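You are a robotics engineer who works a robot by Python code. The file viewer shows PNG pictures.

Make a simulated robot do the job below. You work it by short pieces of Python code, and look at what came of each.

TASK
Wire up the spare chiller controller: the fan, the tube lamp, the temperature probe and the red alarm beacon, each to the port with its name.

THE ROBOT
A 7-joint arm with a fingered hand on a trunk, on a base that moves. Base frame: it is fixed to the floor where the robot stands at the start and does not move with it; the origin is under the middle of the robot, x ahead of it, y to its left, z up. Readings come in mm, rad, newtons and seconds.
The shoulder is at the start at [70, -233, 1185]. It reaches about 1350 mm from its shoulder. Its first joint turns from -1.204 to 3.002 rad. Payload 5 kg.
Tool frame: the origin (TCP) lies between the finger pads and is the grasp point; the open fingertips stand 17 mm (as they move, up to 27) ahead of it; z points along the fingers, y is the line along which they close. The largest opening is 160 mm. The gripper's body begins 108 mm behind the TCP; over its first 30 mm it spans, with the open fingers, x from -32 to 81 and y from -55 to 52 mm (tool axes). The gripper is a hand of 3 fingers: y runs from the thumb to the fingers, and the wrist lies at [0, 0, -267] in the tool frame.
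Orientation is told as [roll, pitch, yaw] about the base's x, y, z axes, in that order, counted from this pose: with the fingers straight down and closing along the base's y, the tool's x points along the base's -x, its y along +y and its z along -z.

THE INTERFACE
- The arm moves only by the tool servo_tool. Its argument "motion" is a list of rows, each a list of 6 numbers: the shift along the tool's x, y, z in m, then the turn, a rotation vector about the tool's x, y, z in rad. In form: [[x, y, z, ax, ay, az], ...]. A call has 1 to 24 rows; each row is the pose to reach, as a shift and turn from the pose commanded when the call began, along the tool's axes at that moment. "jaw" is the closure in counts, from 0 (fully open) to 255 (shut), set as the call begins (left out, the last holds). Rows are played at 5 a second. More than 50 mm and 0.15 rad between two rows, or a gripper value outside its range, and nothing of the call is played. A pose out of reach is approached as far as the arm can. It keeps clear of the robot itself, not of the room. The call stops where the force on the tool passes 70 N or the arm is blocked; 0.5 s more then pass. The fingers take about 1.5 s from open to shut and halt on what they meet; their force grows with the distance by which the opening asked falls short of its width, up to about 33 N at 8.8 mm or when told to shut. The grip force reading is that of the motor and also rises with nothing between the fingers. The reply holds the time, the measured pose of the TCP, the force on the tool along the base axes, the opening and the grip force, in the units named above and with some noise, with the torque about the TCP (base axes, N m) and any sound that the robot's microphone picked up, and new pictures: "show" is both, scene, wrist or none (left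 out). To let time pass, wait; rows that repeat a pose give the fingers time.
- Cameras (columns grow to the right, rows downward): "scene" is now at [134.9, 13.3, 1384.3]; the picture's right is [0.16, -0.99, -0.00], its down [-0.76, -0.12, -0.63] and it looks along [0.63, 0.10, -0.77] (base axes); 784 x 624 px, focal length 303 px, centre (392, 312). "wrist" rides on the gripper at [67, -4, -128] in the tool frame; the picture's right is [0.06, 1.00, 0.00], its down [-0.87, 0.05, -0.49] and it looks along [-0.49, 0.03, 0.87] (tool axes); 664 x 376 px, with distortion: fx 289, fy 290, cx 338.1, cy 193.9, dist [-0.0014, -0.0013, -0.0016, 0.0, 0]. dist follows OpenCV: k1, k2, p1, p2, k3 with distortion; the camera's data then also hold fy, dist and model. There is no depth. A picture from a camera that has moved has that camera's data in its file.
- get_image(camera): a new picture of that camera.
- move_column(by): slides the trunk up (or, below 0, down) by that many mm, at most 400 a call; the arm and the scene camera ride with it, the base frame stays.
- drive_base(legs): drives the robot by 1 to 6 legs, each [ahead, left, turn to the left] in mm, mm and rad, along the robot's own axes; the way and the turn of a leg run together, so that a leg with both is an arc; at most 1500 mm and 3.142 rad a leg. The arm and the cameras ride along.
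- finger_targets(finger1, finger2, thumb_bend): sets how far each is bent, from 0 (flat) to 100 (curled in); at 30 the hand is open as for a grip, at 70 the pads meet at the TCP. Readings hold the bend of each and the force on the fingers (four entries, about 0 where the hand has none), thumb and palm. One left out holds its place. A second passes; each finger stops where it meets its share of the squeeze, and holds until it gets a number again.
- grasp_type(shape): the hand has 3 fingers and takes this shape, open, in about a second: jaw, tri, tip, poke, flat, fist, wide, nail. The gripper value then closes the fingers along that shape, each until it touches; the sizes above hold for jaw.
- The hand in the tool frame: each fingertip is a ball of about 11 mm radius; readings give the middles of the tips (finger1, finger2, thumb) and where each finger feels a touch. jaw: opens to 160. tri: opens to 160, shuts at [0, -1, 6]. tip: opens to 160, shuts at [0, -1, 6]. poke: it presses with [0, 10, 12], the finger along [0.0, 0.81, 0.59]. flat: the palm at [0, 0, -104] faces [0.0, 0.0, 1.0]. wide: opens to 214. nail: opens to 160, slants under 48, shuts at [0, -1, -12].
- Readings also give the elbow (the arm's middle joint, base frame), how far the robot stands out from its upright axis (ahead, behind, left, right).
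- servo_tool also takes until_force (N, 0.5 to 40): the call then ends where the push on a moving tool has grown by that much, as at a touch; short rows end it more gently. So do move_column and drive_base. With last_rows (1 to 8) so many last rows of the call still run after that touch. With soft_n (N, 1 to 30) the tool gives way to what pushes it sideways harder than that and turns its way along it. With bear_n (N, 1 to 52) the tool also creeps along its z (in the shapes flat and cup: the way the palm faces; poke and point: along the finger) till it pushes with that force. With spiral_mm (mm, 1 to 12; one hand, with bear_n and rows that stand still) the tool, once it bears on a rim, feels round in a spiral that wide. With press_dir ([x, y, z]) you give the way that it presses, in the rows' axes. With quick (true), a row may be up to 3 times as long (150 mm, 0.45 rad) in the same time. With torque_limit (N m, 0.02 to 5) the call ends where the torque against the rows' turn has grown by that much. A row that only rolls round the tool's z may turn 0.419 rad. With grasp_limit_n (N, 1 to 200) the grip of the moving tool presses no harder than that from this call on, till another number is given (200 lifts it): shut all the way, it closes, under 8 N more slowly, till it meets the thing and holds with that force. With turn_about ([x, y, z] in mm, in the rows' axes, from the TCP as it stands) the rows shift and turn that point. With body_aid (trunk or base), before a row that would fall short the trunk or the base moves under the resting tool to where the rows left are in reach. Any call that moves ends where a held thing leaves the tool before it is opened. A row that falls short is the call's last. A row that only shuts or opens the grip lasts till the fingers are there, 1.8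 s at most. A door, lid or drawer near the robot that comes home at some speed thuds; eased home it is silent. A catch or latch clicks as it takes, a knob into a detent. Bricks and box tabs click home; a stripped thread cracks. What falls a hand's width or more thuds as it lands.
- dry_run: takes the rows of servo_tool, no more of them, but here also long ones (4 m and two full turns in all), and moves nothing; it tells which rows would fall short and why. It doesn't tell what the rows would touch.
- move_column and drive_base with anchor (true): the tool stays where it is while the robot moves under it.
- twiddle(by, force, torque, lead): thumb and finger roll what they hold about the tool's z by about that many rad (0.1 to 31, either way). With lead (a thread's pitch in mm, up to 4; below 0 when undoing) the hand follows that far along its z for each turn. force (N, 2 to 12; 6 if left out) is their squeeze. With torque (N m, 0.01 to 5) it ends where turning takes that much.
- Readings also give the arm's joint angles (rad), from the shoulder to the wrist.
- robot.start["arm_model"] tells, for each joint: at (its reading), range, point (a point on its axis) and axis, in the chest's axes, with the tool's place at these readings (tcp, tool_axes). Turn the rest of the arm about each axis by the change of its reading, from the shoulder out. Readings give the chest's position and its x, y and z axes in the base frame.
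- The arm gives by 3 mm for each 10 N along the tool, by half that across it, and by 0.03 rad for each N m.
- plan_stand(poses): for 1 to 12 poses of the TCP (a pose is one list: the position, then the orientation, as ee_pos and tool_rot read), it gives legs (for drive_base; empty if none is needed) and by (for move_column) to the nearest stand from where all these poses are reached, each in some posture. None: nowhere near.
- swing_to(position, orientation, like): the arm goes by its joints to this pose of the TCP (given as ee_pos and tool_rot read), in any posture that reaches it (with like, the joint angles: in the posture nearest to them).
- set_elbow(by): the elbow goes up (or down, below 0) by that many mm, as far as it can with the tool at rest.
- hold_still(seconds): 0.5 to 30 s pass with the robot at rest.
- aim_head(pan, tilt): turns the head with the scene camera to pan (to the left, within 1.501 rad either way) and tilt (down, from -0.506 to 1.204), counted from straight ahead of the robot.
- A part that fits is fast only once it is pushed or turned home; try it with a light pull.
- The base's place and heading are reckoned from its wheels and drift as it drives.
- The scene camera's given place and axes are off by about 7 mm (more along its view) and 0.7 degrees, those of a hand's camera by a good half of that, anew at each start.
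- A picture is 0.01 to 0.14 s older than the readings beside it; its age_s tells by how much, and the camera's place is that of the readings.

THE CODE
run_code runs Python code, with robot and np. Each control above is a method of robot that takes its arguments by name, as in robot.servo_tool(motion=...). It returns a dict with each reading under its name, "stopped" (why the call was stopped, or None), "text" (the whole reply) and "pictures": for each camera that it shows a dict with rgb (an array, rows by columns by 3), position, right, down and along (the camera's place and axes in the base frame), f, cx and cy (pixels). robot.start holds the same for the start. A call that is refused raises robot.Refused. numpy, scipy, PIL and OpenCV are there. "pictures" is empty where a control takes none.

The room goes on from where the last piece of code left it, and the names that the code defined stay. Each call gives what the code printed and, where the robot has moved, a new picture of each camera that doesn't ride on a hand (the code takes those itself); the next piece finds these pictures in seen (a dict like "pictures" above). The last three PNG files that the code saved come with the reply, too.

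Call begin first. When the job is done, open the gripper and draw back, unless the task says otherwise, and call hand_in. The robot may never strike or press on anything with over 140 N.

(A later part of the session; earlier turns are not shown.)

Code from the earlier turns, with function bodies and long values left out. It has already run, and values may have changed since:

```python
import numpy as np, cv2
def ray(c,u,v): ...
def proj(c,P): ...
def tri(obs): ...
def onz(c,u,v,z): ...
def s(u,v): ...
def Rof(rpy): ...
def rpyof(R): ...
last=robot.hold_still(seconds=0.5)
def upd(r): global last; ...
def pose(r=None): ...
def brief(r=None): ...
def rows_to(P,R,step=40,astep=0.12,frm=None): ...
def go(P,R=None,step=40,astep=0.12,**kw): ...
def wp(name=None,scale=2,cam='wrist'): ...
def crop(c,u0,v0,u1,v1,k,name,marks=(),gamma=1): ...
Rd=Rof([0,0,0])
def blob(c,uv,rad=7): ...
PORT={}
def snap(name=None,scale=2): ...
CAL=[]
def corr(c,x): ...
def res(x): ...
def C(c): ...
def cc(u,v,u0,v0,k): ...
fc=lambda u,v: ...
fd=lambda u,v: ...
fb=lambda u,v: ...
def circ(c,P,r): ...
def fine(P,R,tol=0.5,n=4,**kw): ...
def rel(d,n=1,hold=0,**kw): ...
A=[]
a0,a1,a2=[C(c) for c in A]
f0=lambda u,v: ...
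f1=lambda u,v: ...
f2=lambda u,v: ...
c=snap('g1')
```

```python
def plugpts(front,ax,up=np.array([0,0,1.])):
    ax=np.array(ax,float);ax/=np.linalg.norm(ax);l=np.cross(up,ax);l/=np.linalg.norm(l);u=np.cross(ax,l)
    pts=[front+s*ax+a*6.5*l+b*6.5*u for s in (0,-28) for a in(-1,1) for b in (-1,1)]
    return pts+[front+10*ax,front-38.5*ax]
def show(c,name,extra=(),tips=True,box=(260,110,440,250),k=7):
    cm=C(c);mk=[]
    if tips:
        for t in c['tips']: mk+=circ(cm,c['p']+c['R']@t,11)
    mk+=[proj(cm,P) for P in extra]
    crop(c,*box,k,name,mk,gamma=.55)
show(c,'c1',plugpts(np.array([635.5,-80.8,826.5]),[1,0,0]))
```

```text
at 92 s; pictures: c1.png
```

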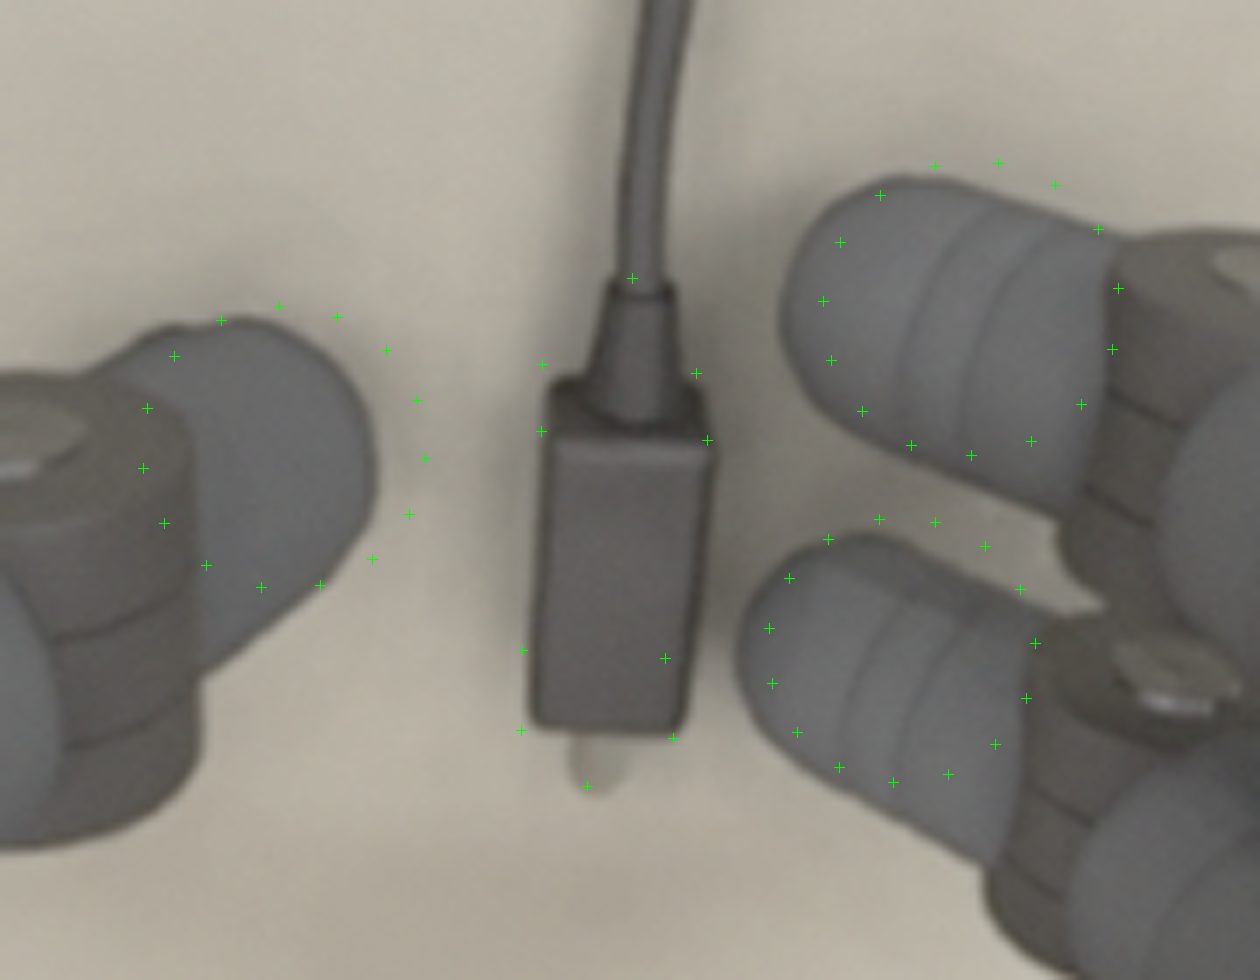

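```python
def hand(r=None):
    r=r or last
    print('\n'.join(l for l in r['text'].split('\n') if l.split(':')[0] in('bend','finger forces','fingertips','touch','mean force','sound') or 'sound' in l or 'click' in l or 'thud' in l))
rel([2,3,0.3],n=1,hold=1)
upd(robot.servo_tool(motion=[[0]*6]*8,jaw=255,grasp_limit_n=5)); brief(); hand()
c=snap(); hand(); show(c,'c1',tips=False)
```

```text
t 92.3 pos [612.8, -79.6, 839.0] rot [0.0, 0.0, 0.004] F [0.6, -0.5, -0.5] T [0.0, 0.0, 0.03] w 28.0 gf 0.1 stop None
t 94.7 pos [612.7, -79.6, 839.5] rot [0.0, -0.002, 0.004] F [1.1, -0.5, 0.8] T [-0.01, 0.0, 0.03] w 5.6 gf 5.0 stop None
mean force: [0.0, -0.17, 0.78]
bend: [68.0, 67.0, 69.0]
finger forces: [2.2, 3.4, 0.0, 0.0, 5.9, 0.1]
fingertips: [[14.9, 14.5, 5.1], [-15.1, 16.2, 7.1], [0.4, -13.9, 5.3]]
touch: [[14.9, 7.1, 11.0], [-13.9, 7.6, 6.2], [-1.3, -5.2, 5.1]]
mean force: [0.15, 0.0, 0.78]
bend: [68.0, 67.0, 69.0]
finger forces: [2.1, 3.3, 0.0, 0.0, 6.0, 0.1]
fingertips: [[14.9, 14.5, 5.1], [-15.1, 16.2, 7.1], [0.4, -13.9, 5.3]]
touch: [[14.6, 6.9, 10.5], [-13.9, 8.9, 6.1], [-0.7, -4.8, 6.3]]
at 95 s; pictures: scene, c1.png
```

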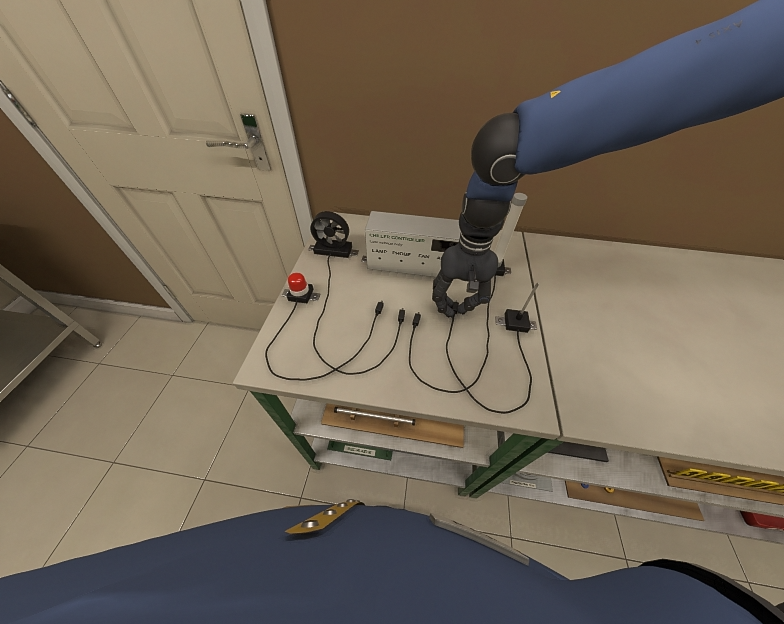

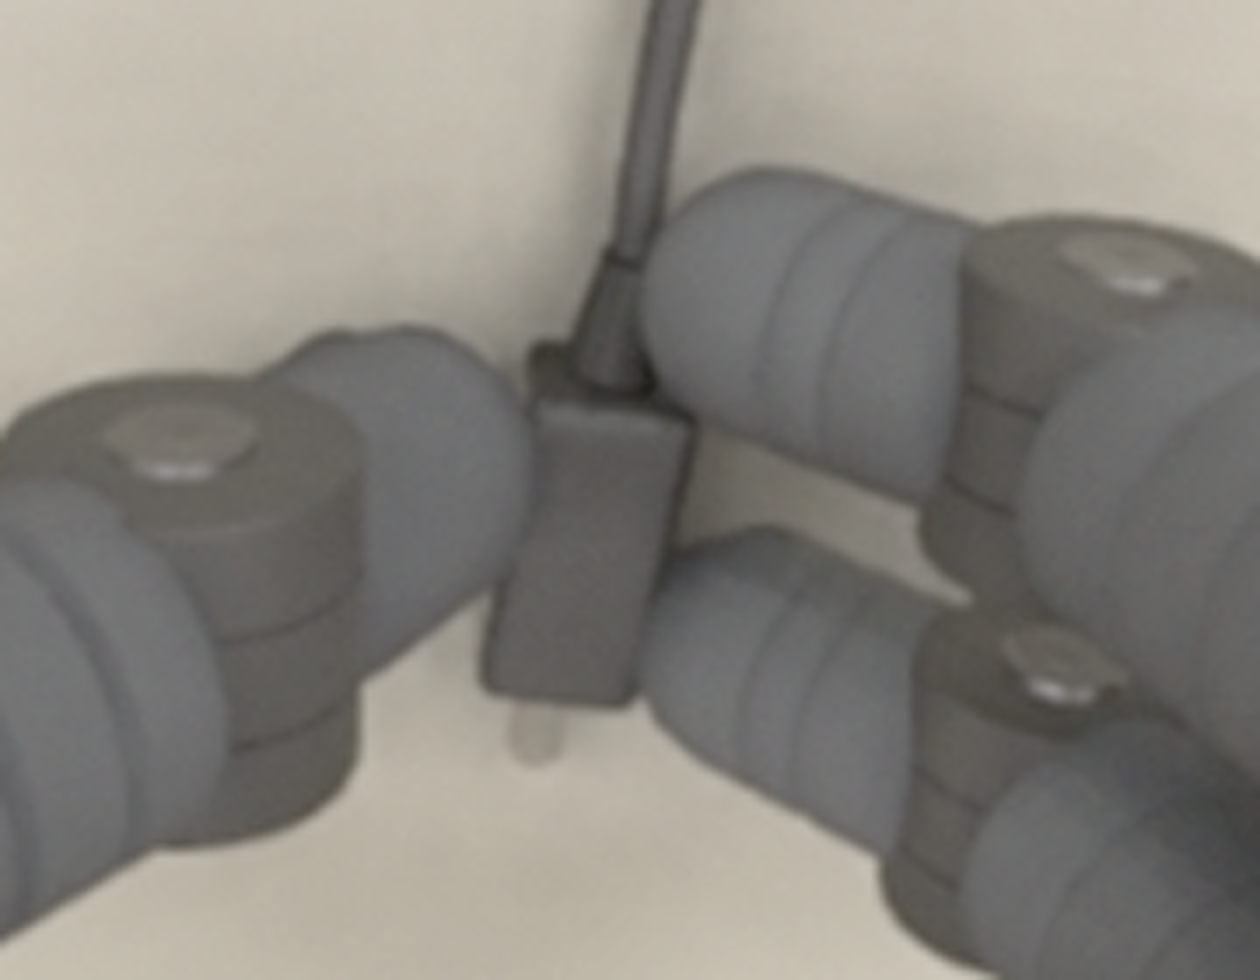

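```python
upd(robot.servo_tool(motion=[[0]*6]*4,jaw=255,grasp_limit_n=12)); brief(); hand()
c=snap(); show(c,'c0',tips=False)
rel([0,0,40],n=8)
c=snap(); hand(); show(c,'c1',tips=False)
```

```text
t 96.1 pos [613.0, -78.0, 840.2] rot [0.0, -0.002, 0.004] F [1.1, 1.1, 1.4] T [0.02, 0.0, -0.02] w 5.9 gf 12.0 stop None
mean force: [0.41, 0.24, 1.19]
bend: [68.0, 67.0, 69.0]
finger forces: [4.6, 7.6, 0.0, 0.0, 12.9, 0.1]
fingertips: [[14.9, 13.9, 6.0], [-15.1, 16.2, 7.1], [-0.4, -12.9, 4.6]]
touch: [[15.1, 6.7, 10.9], [-13.5, 8.7, 6.1], [-0.9, -3.8, 5.5]]
t 98.8 pos [614.4, -78.8, 881.0] rot [0.0, -0.002, 0.004] F [-0.1, -0.2, 0.1] T [0.01, 0.0, -0.03] w 4.9 gf 11.8 stop None
mean force: [0.29, -0.26, -0.18]
bend: [70.0, 67.0, 69.0]
finger forces: [3.8, 7.9, 0.1, 0.0, 11.0, 0.0]
fingertips: [[15.2, 12.1, 6.2], [-15.1, 16.2, 7.1], [-0.6, -12.5, 3.4]]
touch: [[13.7, 9.0, 16.8], [-13.4, 9.5, 6.1], [-2.1, -2.9, 6.1]]
at 99 s; pictures: scene, c0.png, c1.png
```

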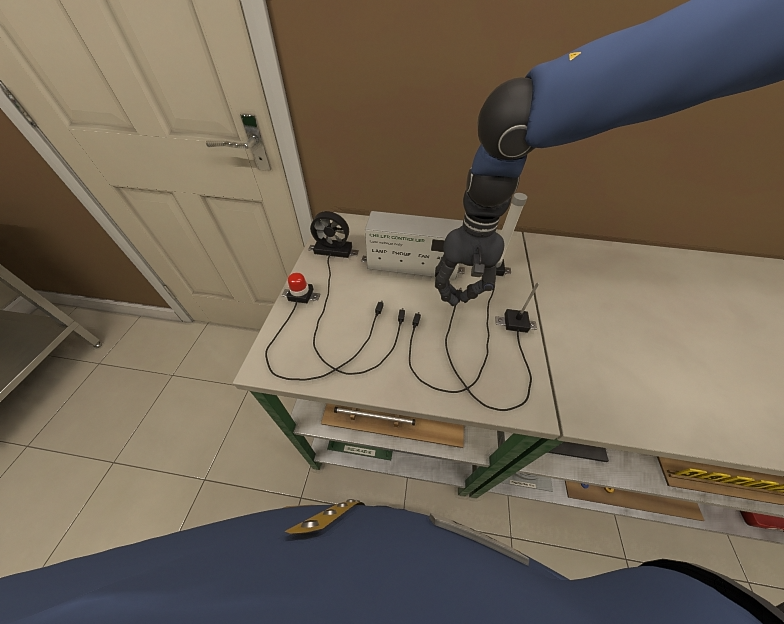

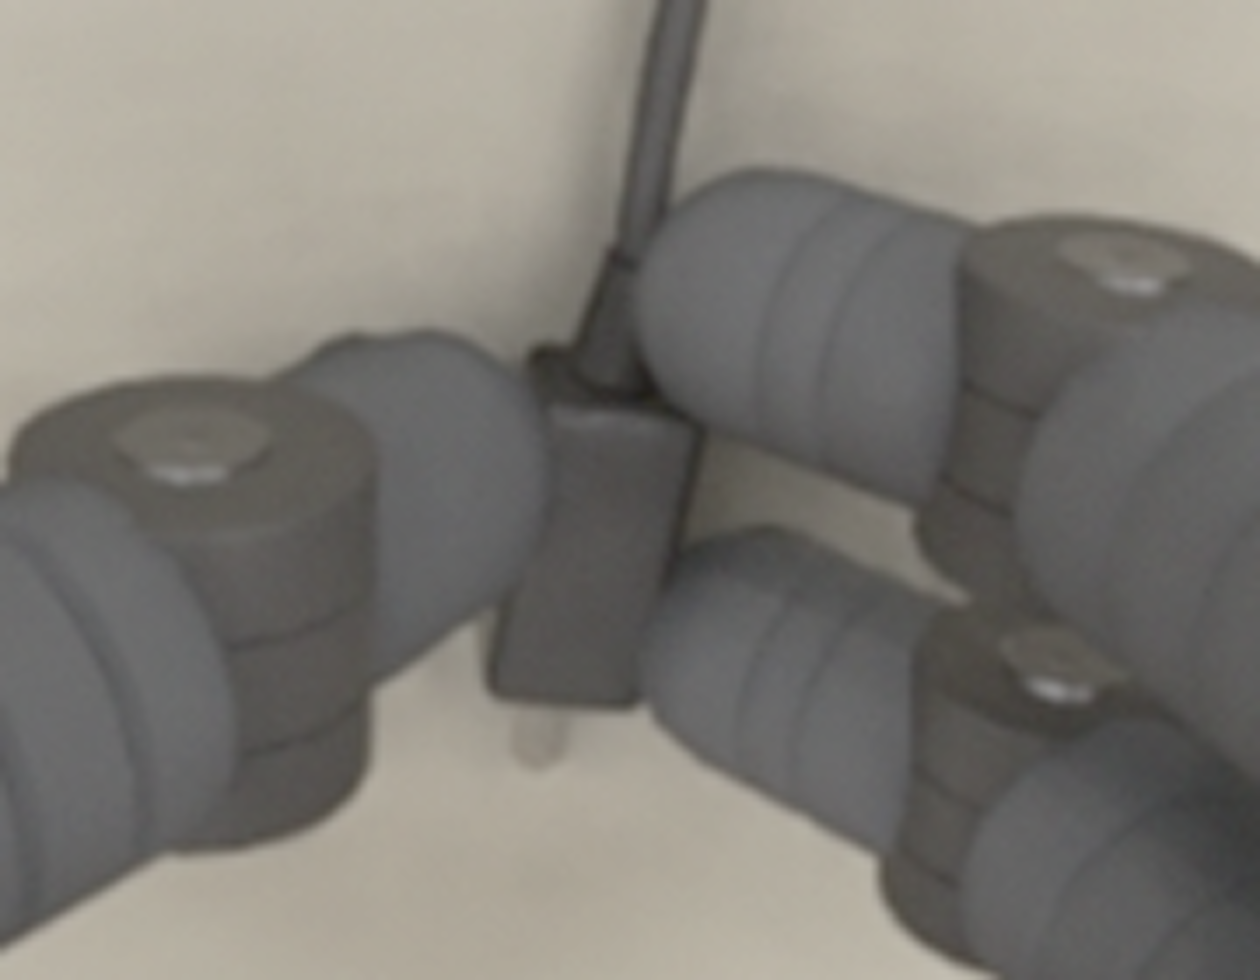

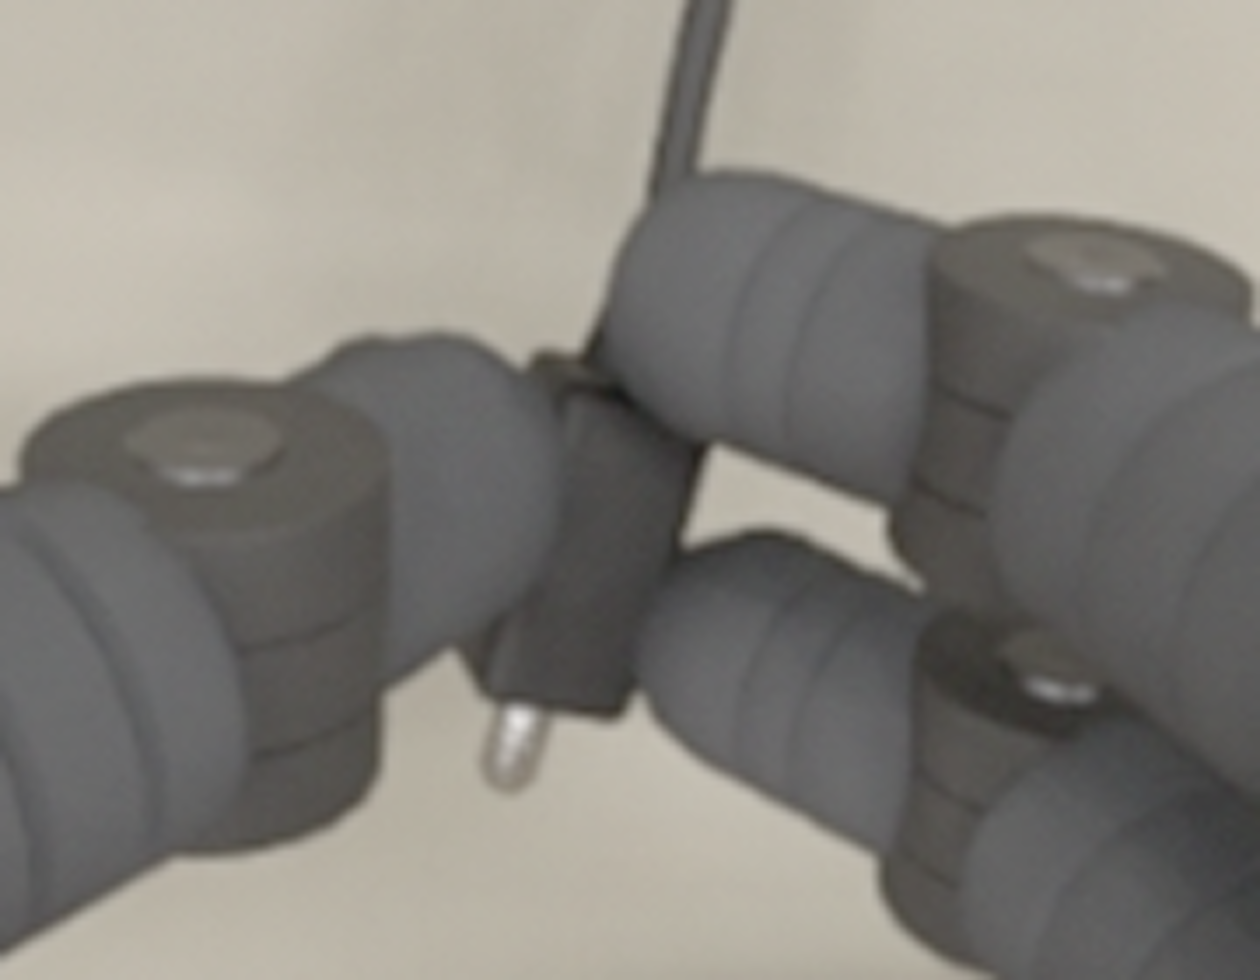

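```python
rel([0,0,-30],n=4)
rel([0,0,-11.5],n=8,until_force=2.5)
upd(robot.servo_tool(motion=[[0]*6]*2,jaw=255,grasp_limit_n=3))
upd(robot.servo_tool(motion=[[0]*6]*4,jaw=208)); brief()
rel([0,0,35],n=3)
upd(robot.grasp_type(shape='nail'))
upd(robot.servo_tool(motion=[[0]*6]*8,jaw=212)); brief(); hand()
c=snap('g0'); show(c,'c1',tips=True)
```

```text
t 100.6 pos [613.6, -78.1, 850.0] rot [0.0, -0.002, 0.004] F [0.6, -0.4, 0.6] T [-0.01, 0.03, 0.02] w 4.9 gf 11.2 stop None
t 102.4 pos [612.6, -79.9, 843.0] rot [0.0, -0.002, 0.004] F [0.4, -1.0, 2.2] T [0.02, -0.02, -0.02] w 4.9 gf 12.2 stop stopped in row 7: the force on the tool changed by as much as was asked; the commanded pose now lies on the row's line, as far along as the tool got
t 104.9 pos [614.0, -79.2, 842.9] rot [0.0, -0.002, 0.004] F [0.2, -0.7, 0.6] T [-0.02, 0.01, -0.01] w 28.8 gf 0.1 stop None
t 105.9 pos [612.6, -78.5, 878.8] rot [0.0, -0.002, 0.004] F [0.3, 0.0, 0.1] T [-0.02, -0.03, 0.03] w 28.8 gf 0.1 stop None
t 110.9 pos [612.7, -78.5, 878.3] rot [0.0, -0.002, 0.004] F [0.2, -0.5, 0.2] T [-0.02, 0.01, 0.01] w 28.0 gf 0.0 stop None
mean force: [-0.1, -0.05, 0.04]
bend: [69.0, 68.0, 54.0]
finger forces: [0.0, 0.1, 0.1, 0.0, 0.1, 0.0]
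fingertips: [[14.9, 23.8, -11.3], [-15.2, 23.6, -10.9], [-1.0, -26.6, -13.0]]
at 111 s; pictures: scene, g0.png, c1.png
```

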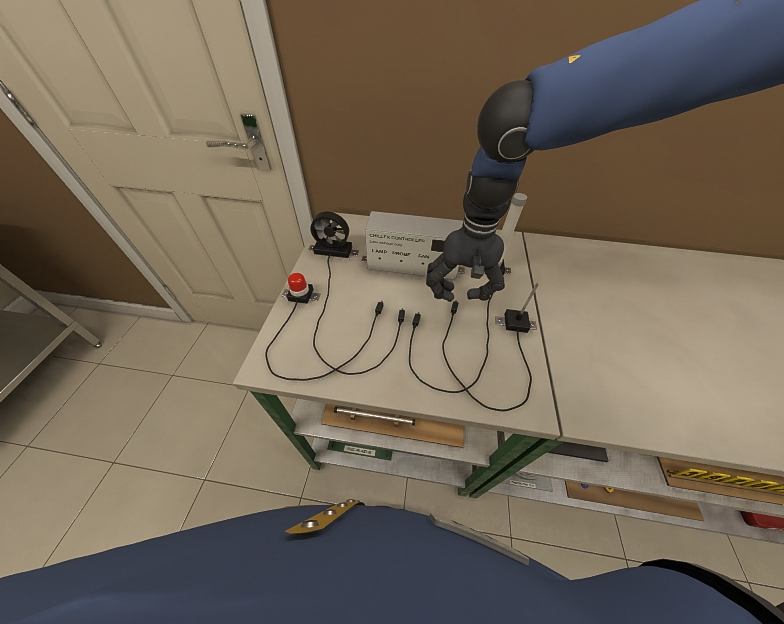

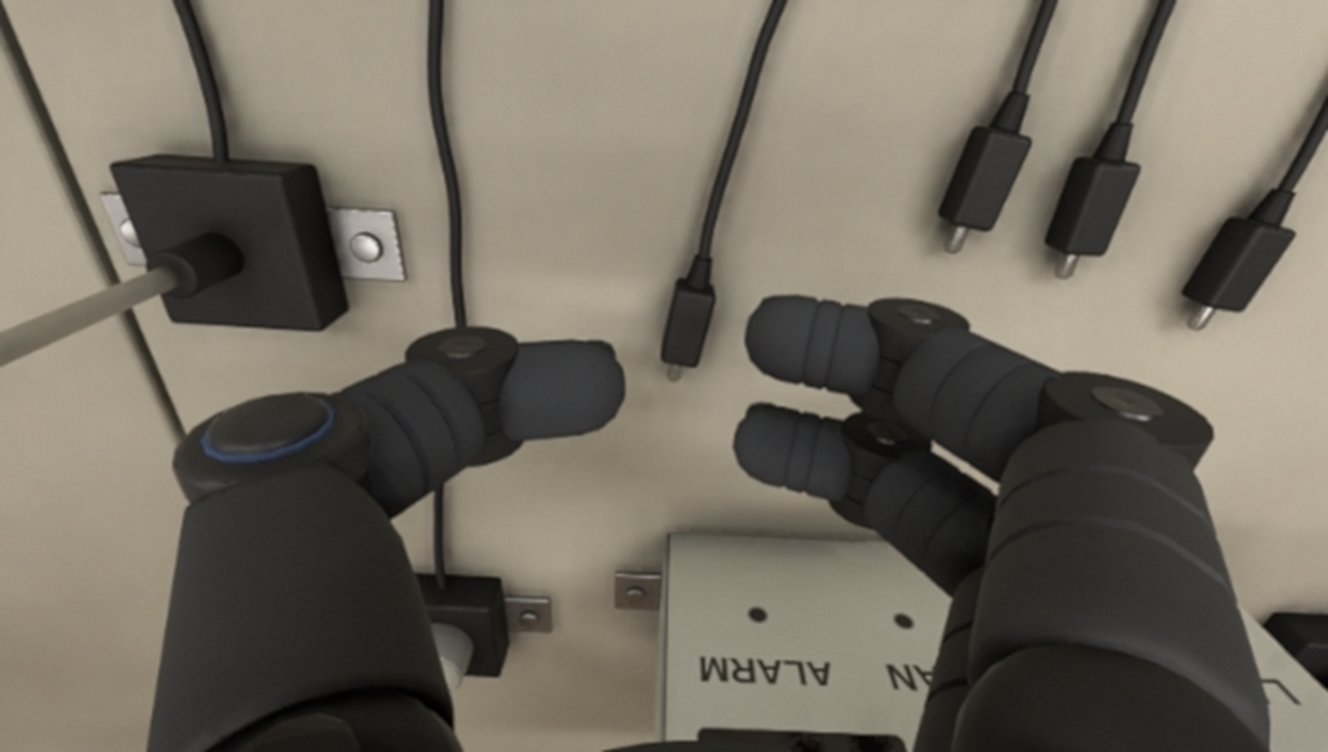

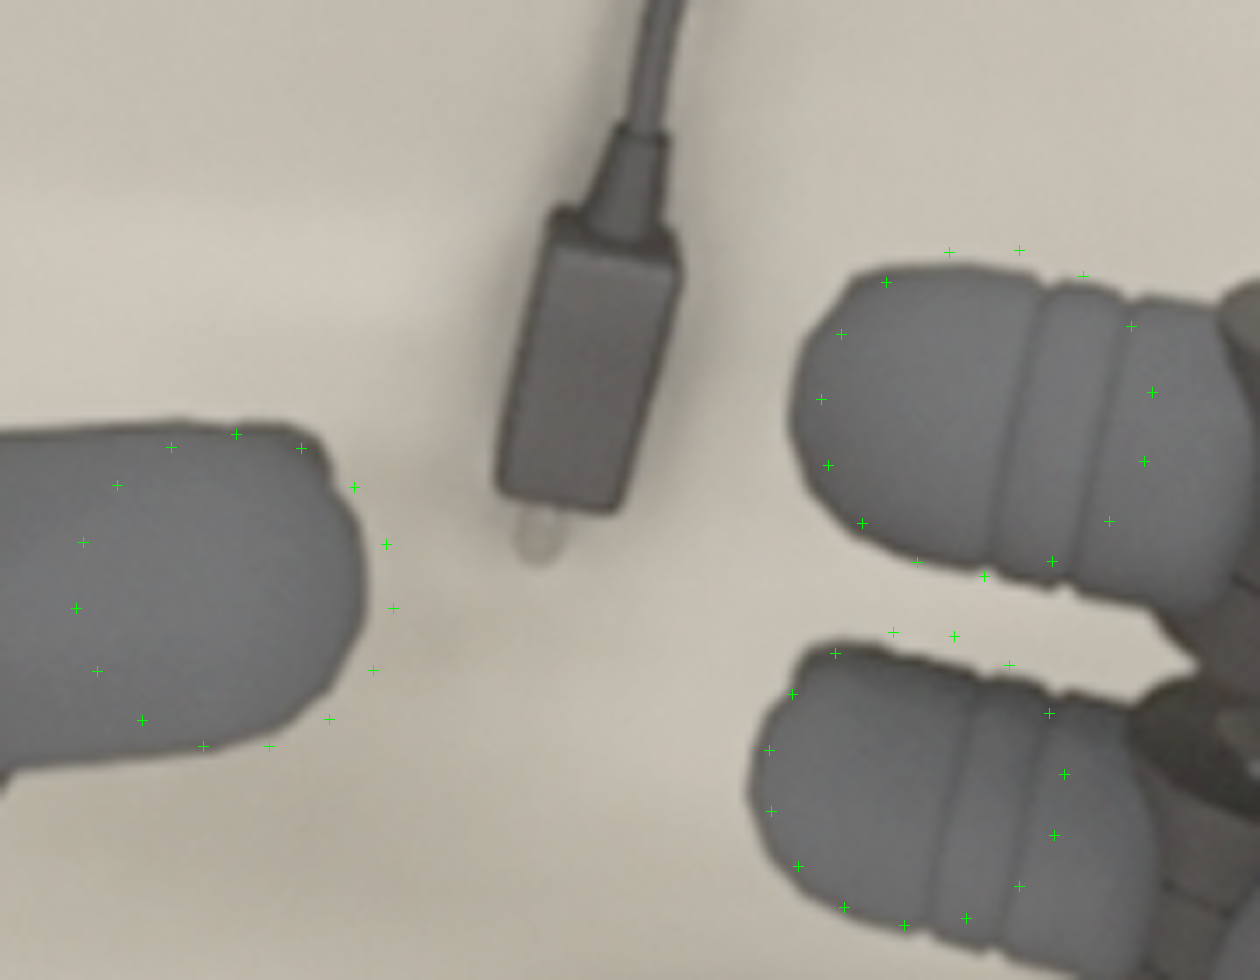

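```python
f7=lambda u,v:cc(u,v,260,110,7)
def plug_from(c,fl,fr,bl,br,f=f7,z=833):
    cm=C(c);q=[onz(cm,*f(*uv),z) for uv in (fl,fr,bl,br)]
    fm=(q[0]+q[1])/2;bm=(q[2]+q[3])/2;ax=fm-bm;L=np.linalg.norm(ax);ax/=L
    mid=(fm+bm)/2;front=mid+14*ax;front[2]=826.5
    print('front',front,'yaw',np.degrees(np.arctan2(ax[1],ax[0])),'L',L,'W',np.linalg.norm(q[0]-q[1]))
    return front,ax
fr,ax=plug_from(c,(492,495),(622,520),(542,245),(686,266))
g=fr-22*ax+[0,2.5,0]
fine([g[0],g[1],836],Rd)
rel([0,0,-19],n=16,until_force=2.5); hand()
c=snap(); show(c,'c0',tips=False)
```

```text
front [636.29 -80.97 826.5 ] yaw -7.659878619316046 L 27.108364710691266 W 13.401806707545827
t 114.0 pos [613.7, -76.7, 836.7] rot [-0.008, -0.001, 0.004] F [-0.7, 0.6, 0.3] T [-0.02, 0.01, -0.01] w 28.0 gf 0.1 stop None
t 117.6 pos [613.1, -75.6, 819.6] rot [-0.006, -0.002, 0.004] F [-0.2, -0.4, 0.7] T [-0.01, -0.06, 0.02] w 27.5 gf 0.0 stop stopped in row 16: the force on the tool changed by as much as was asked; the commanded pose now lies on the row's line, as far along as the tool got
bend: [68.0, 68.0, 54.0]
finger forces: [0.1, 0.7, 0.0, 0.0, 0.1, 0.0]
fingertips: [[14.9, 24.2, -12.3], [-15.2, 23.6, -10.9], [-1.0, -26.6, -13.0]]
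touch: [-, [-14.1, 18.0, -1.1], -]
at 118 s; pictures: scene, c0.png
```

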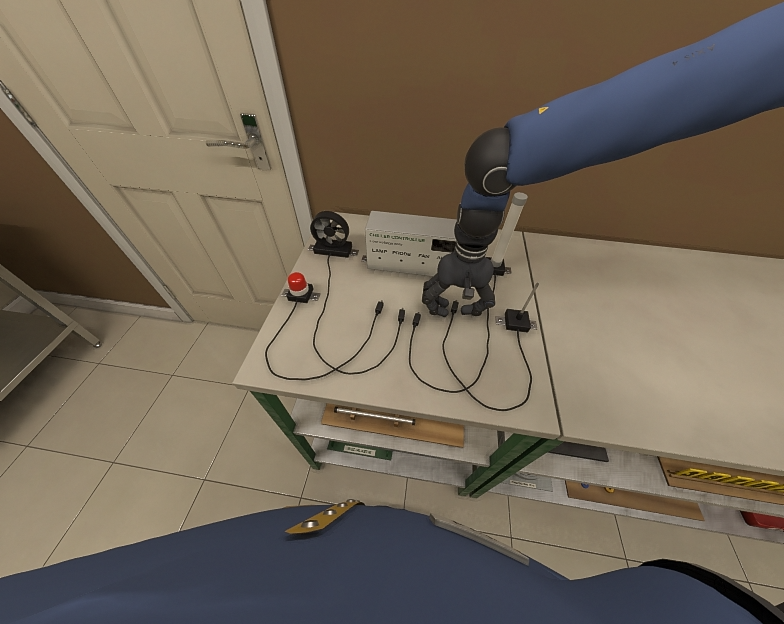

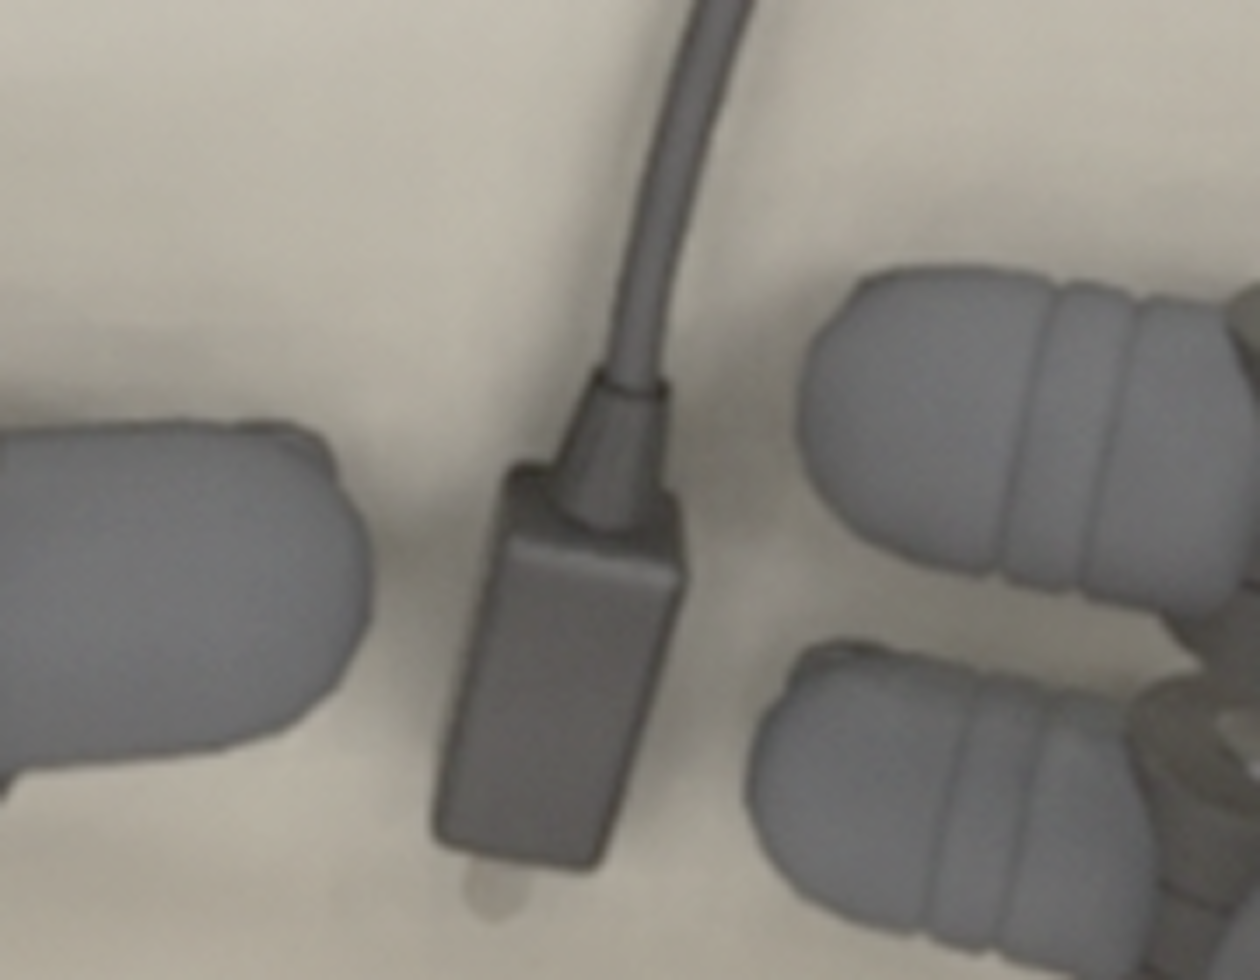

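```python
upd(robot.servo_tool(motion=[[0]*6]*8,jaw=255,grasp_limit_n=5,bear_n=2)); brief(); hand()
c=snap(); show(c,'c0',tips=False)
upd(robot.servo_tool(motion=[[0]*6]*3,jaw=255,grasp_limit_n=10)); brief(); hand()
rel([0,0,30],n=6)
c=snap(); hand(); show(c,'c1',tips=False)
```

```text
t 121.5 pos [613.9, -76.3, 818.6] rot [-0.005, -0.001, 0.003] F [0.6, -0.3, 3.2] T [0.06, -0.02, -0.02] w 7.8 gf 4.8 stop None
mean force: [0.0, 0.15, 2.31]
bend: [73.0, 73.0, 58.0]
finger forces: [2.3, 5.0, 0.1, 0.0, 5.9, 0.0]
fingertips: [[14.7, 13.1, -12.3], [-15.0, 13.1, -12.1], [0.1, -16.9, -12.7]]
touch: [[13.4, 5.7, -8.0], [-15.2, 7.4, -8.4], [-0.3, -7.0, -13.5]]
t 122.7 pos [613.9, -76.2, 818.6] rot [-0.005, -0.001, 0.003] F [0.1, -0.1, 2.9] T [0.05, -0.01, -0.01] w 7.4 gf 9.9 stop None
mean force: [0.2, 0.42, 2.57]
bend: [74.0, 73.0, 58.0]
finger forces: [3.3, 6.3, 0.0, 0.0, 8.5, 0.0]
fingertips: [[14.7, 13.1, -12.3], [-15.0, 13.1, -12.1], [0.1, -16.9, -12.7]]
touch: [[13.9, 3.8, -8.7], [-14.4, 7.0, -8.4], [-2.2, -8.0, -13.0]]
t 124.2 pos [613.0, -75.5, 847.0] rot [-0.007, -0.003, 0.004] F [0.3, 0.4, 0.0] T [0.03, 0.01, 0.02] w 7.0 gf 10.0 stop None
mean force: [-0.02, 0.26, 0.14]
bend: [74.0, 73.0, 58.0]
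finger forces: [3.1, 4.5, 0.0, 0.1, 8.0, 0.1]
fingertips: [[15.3, 11.9, -11.7], [-14.6, 13.2, -10.7], [0.1, -16.9, -12.7]]
touch: [[14.1, 3.7, -8.9], [-14.2, 5.0, -12.2], [-1.9, -8.2, -11.2]]
at 125 s; pictures: scene, c0.png, c1.png
```

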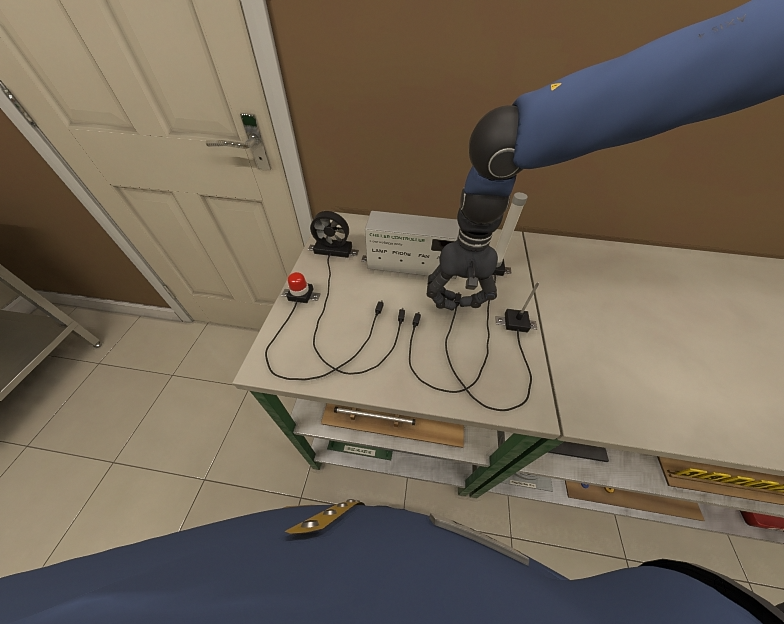

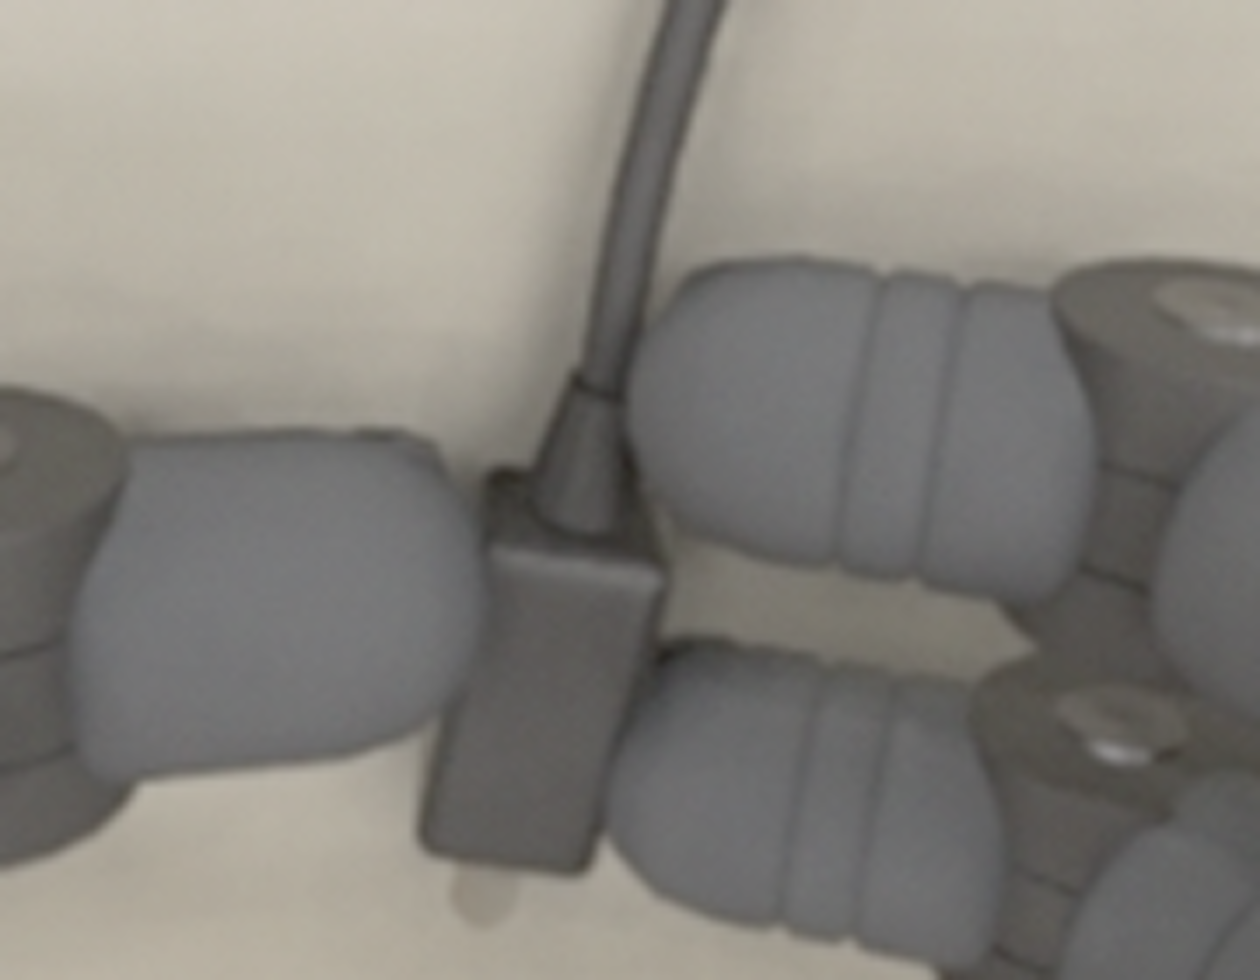

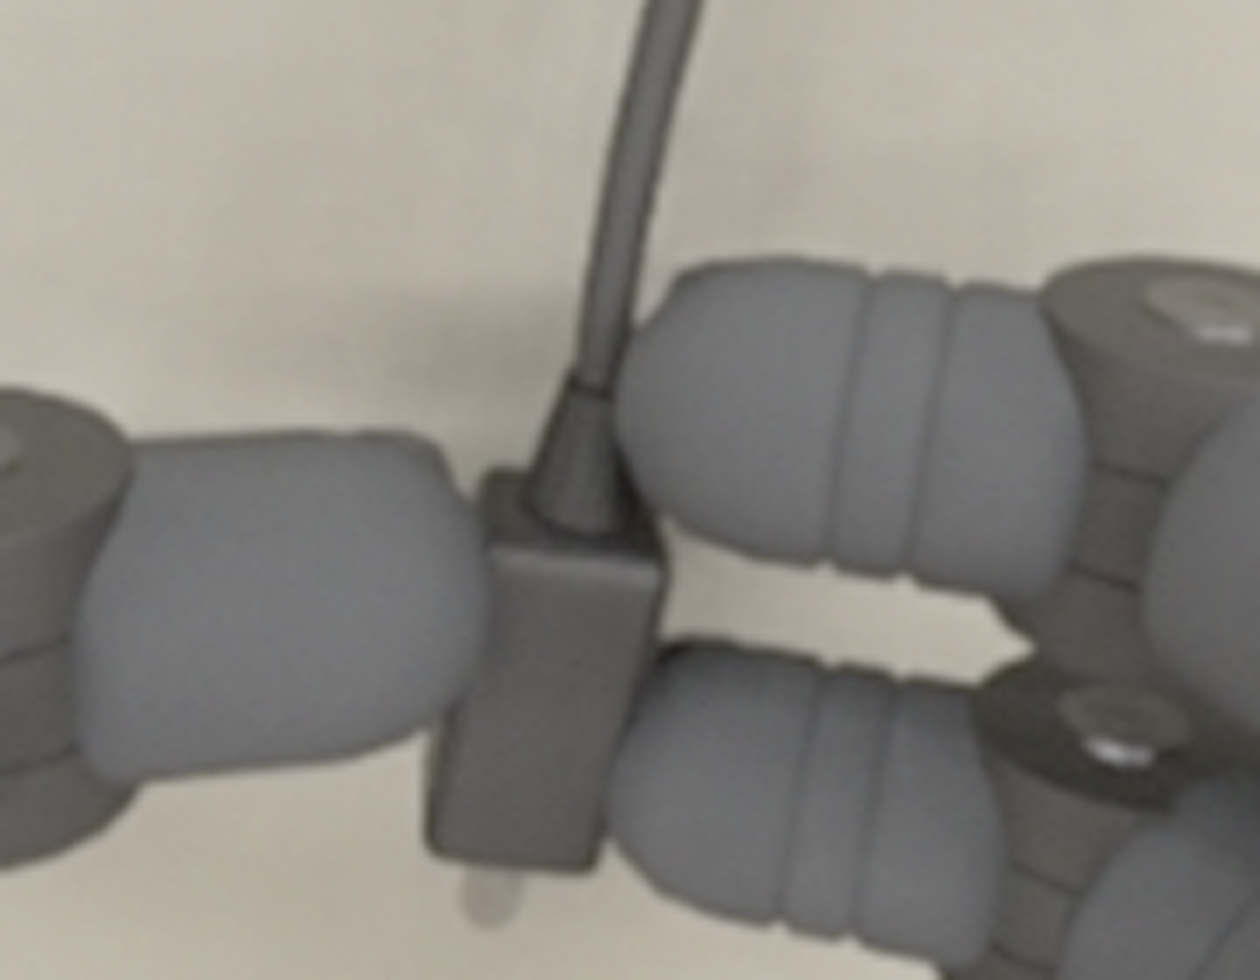

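```python
def toolcam(c):
    cm=C(c);d=dict(cm)
    d['position']=c['R'].T@(cm['position']-c['p'])
    for k in('right','down','along'): d[k]=c['R'].T@cm[k]
    return d
def held(c,fl,fr,bl,br,pin,rel_,f=f7,zax=-7.9):
    t=toolcam(c);q=[onz(t,*f(*uv),zax-6.5) for uv in (fl,fr,bl,br)]
    fm=(q[0]+q[1])/2;bm=(q[2]+q[3])/2;ax=fm-bm;L=np.linalg.norm(ax);ax/=L
    pb=onz(t,*f(*pin),zax);re=onz(t,*f(*rel_),zax);ax2=(pb-re)/np.linalg.norm(pb-re)
    print('front',fm,'L',L,'W',np.linalg.norm(q[0]-q[1]),'yaw',np.degrees(np.arctan2(ax[1],-ax[0])),np.degrees(np.arctan2(ax2[1],-ax2[0])),'pinball',pb,'rel',re,np.linalg.norm(pb-re))
    a=(ax+ax2)/2
    return pb+2.3*a,a
tipT,axT=held(c,(420,860),(603,876),(488,545),(670,560),(492,897),(594,380))
yaw=-np.arctan2(axT[1],-axT[0])+np.radians(-0.2)
Ri=Rof([0,0,yaw]);print(Ri@axT,tipT)
def tcp_for(tipW,R): return np.array(tipW)-R@tipT
P=PORT['PROBE']
go([660,-70,870],Rof([0,0,yaw/2]),step=15)
go(tcp_for(P+[-25,0,10],Ri),Ri,step=15)
fine(tcp_for(P+[-20,0,0],Ri),Ri)
c=snap('g0');hand();show(c,'c1',[PORT['PROBE'],c['p']+c['R']@tipT],tips=False,box=(260,150,440,290))
```

```text
front [-23.24  -7.98 -14.4 ] L 27.486957872977804 W 13.922240539873572 yaw -6.928590369646833 -6.37827913995341 pinball [-31.15  -9.28  -7.9 ] rel [14.15 -4.22 -7.9 ] 45.58123896037017
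[ 1. -0.  0.] [-33.44  -9.55  -7.9 ]
t 129.7 pos [660.8, -70.4, 870.6] rot [0.004, 0.003, 0.057] F [0.3, -1.3, -0.1] T [0.03, 0.01, -0.01] w 6.9 gf 10.5 stop None
t 132.3 pos [664.6, 73.3, 867.5] rot [0.002, -0.004, 0.107] F [-0.1, 0.1, 0.0] T [0.03, -0.02, 0.01] w 6.9 gf 10.4 stop None
t 135.4 pos [669.5, 73.6, 857.5] rot [-0.003, 0.008, 0.115] F [0.4, 0.1, -0.3] T [0.03, 0.02, 0.03] w 6.5 gf 9.9 stop None
mean force: [-0.17, 0.16, 0.18]
bend: [74.0, 73.0, 58.0]
finger forces: [2.9, 4.7, 0.0, 0.1, 7.9, 0.0]
fingertips: [[15.3, 11.9, -11.7], [-14.6, 13.2, -10.7], [0.1, -16.9, -12.7]]
touch: [[14.6, 4.2, -9.1], [-13.8, 5.2, -12.2], [-2.4, -7.4, -11.3]]
at 136 s; pictures: scene, g0.png, c1.png
```

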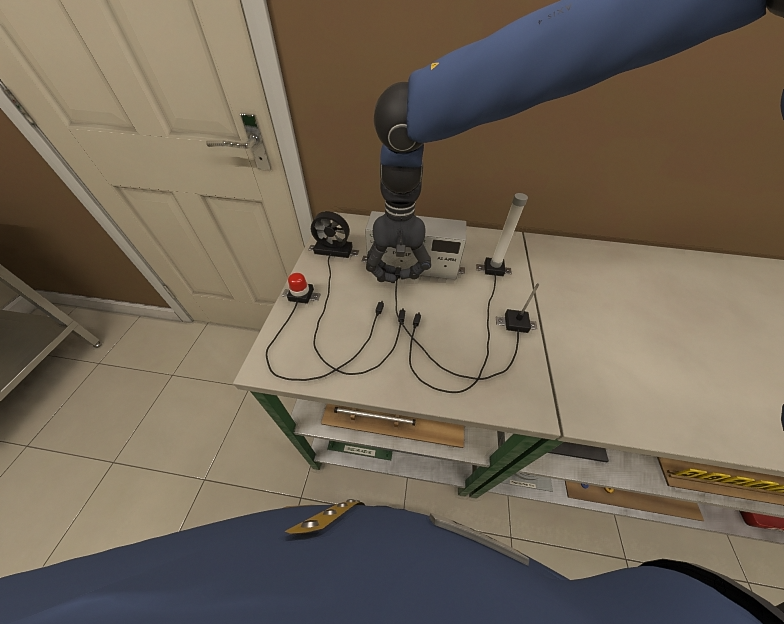

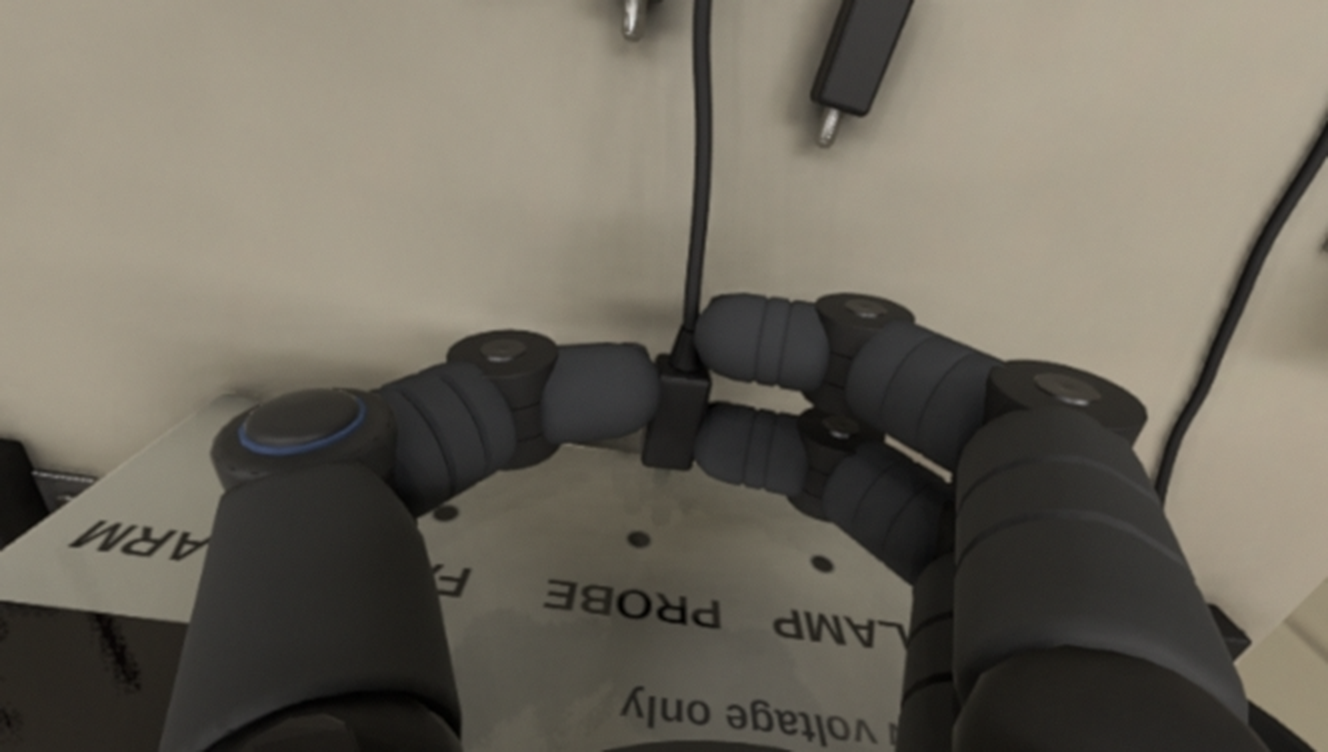

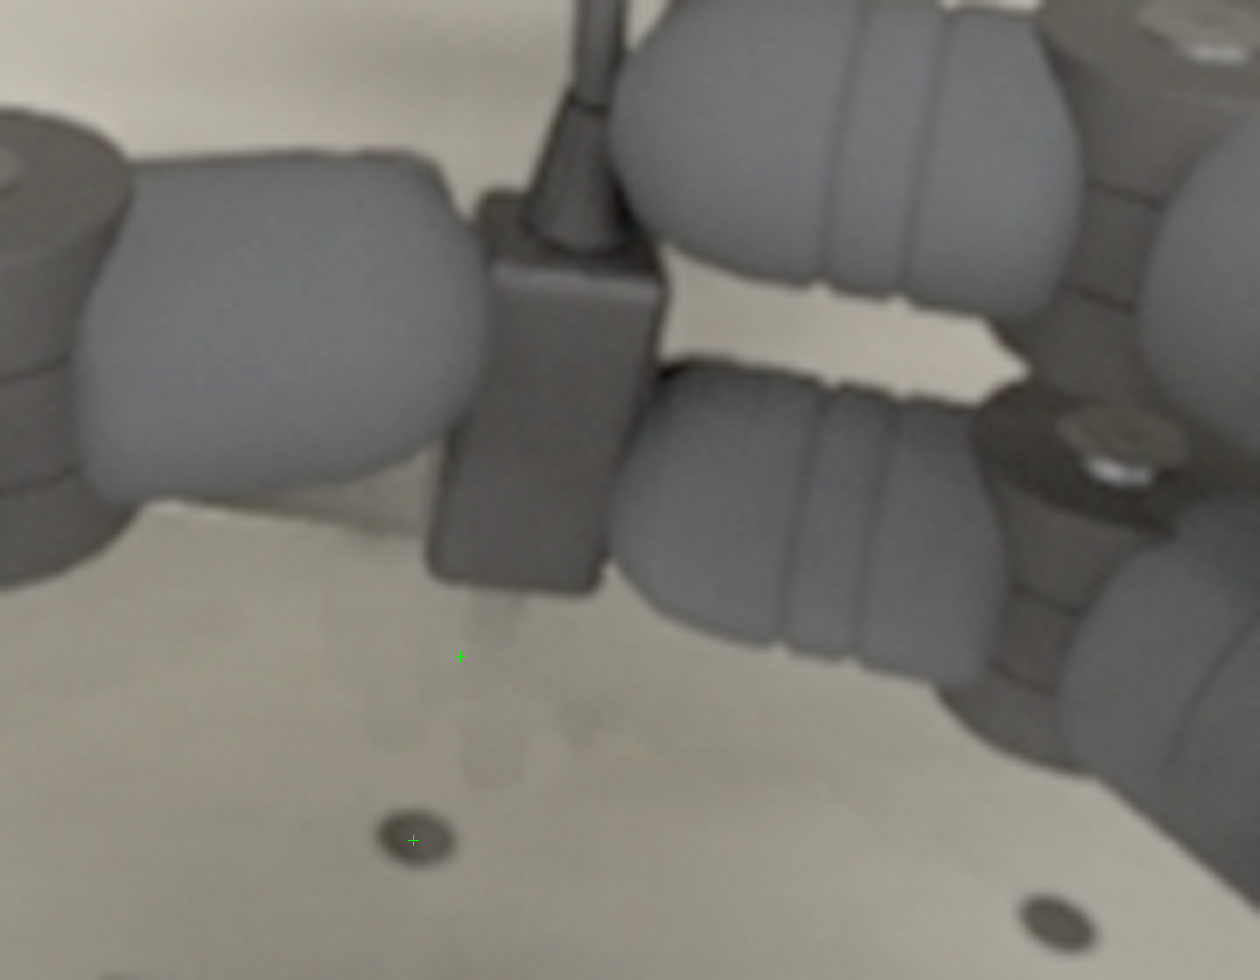

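```python
for k in CAL+A+[c]:
    M=k['R'].T@np.array([k['right'],k['down'],k['along']]).T
    print(k['R'].T@(k['position']-k['p']),M[:,2]*1000,M[:,0]*1000)
```

```text
[  66.54   -3.79 -126.08] [-490.83   31.02  870.65] [ 61.13 998.13  -1.1 ]
[  68.03   -4.58 -125.39] [-489.97   32.62  871.08] [ 63.2  998.01  -1.78]
[  66.35   -5.07 -126.62] [-491.44   33.67  870.31] [ 64.11 998.01  -2.44]
[  65.18   -2.23 -128.92] [-489.69   28.17  871.53] [ 62.03 998.08   2.52]
[  66.8    -4.7  -129.16] [-489.54   28.45  871.49] [ 61.4  998.1    1.85]
[  66.37   -4.65 -127.8 ] [-489.97   31.    871.18] [ 63.18 997.96  -0.01]
[  65.5    -5.2  -127.81] [-490.44   29.54  870.93] [ 61.77 998.08   0.88]
[  66.07   -4.43 -128.3 ] [-490.6    30.04  870.95] [ 63.09 997.96   1.2 ]
[  67.13   -4.26 -126.82] [-489.83   26.68  871.45] [ 60.48 998.15   3.37]
[  65.53   -5.38 -127.28] [-491.18   29.81  870.63] [ 61.15 998.18   0.28]
[  64.93   -3.63 -127.13] [-489.66   28.4   871.46] [ 60.51 998.17   1.39]
[  67.1    -6.92 -127.42] [-490.75   32.9   870.75] [ 64.19 997.95  -1.53]
[  66.34   -4.83 -127.99] [-489.87   28.28  871.36] [ 63.21 998.08   3.19]
[  66.79   -5.16 -125.55] [-492.57   34.8   869.59] [ 64.83 997.82  -3.17]
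at 136 s; pictures: none, as the robot has not moved
```

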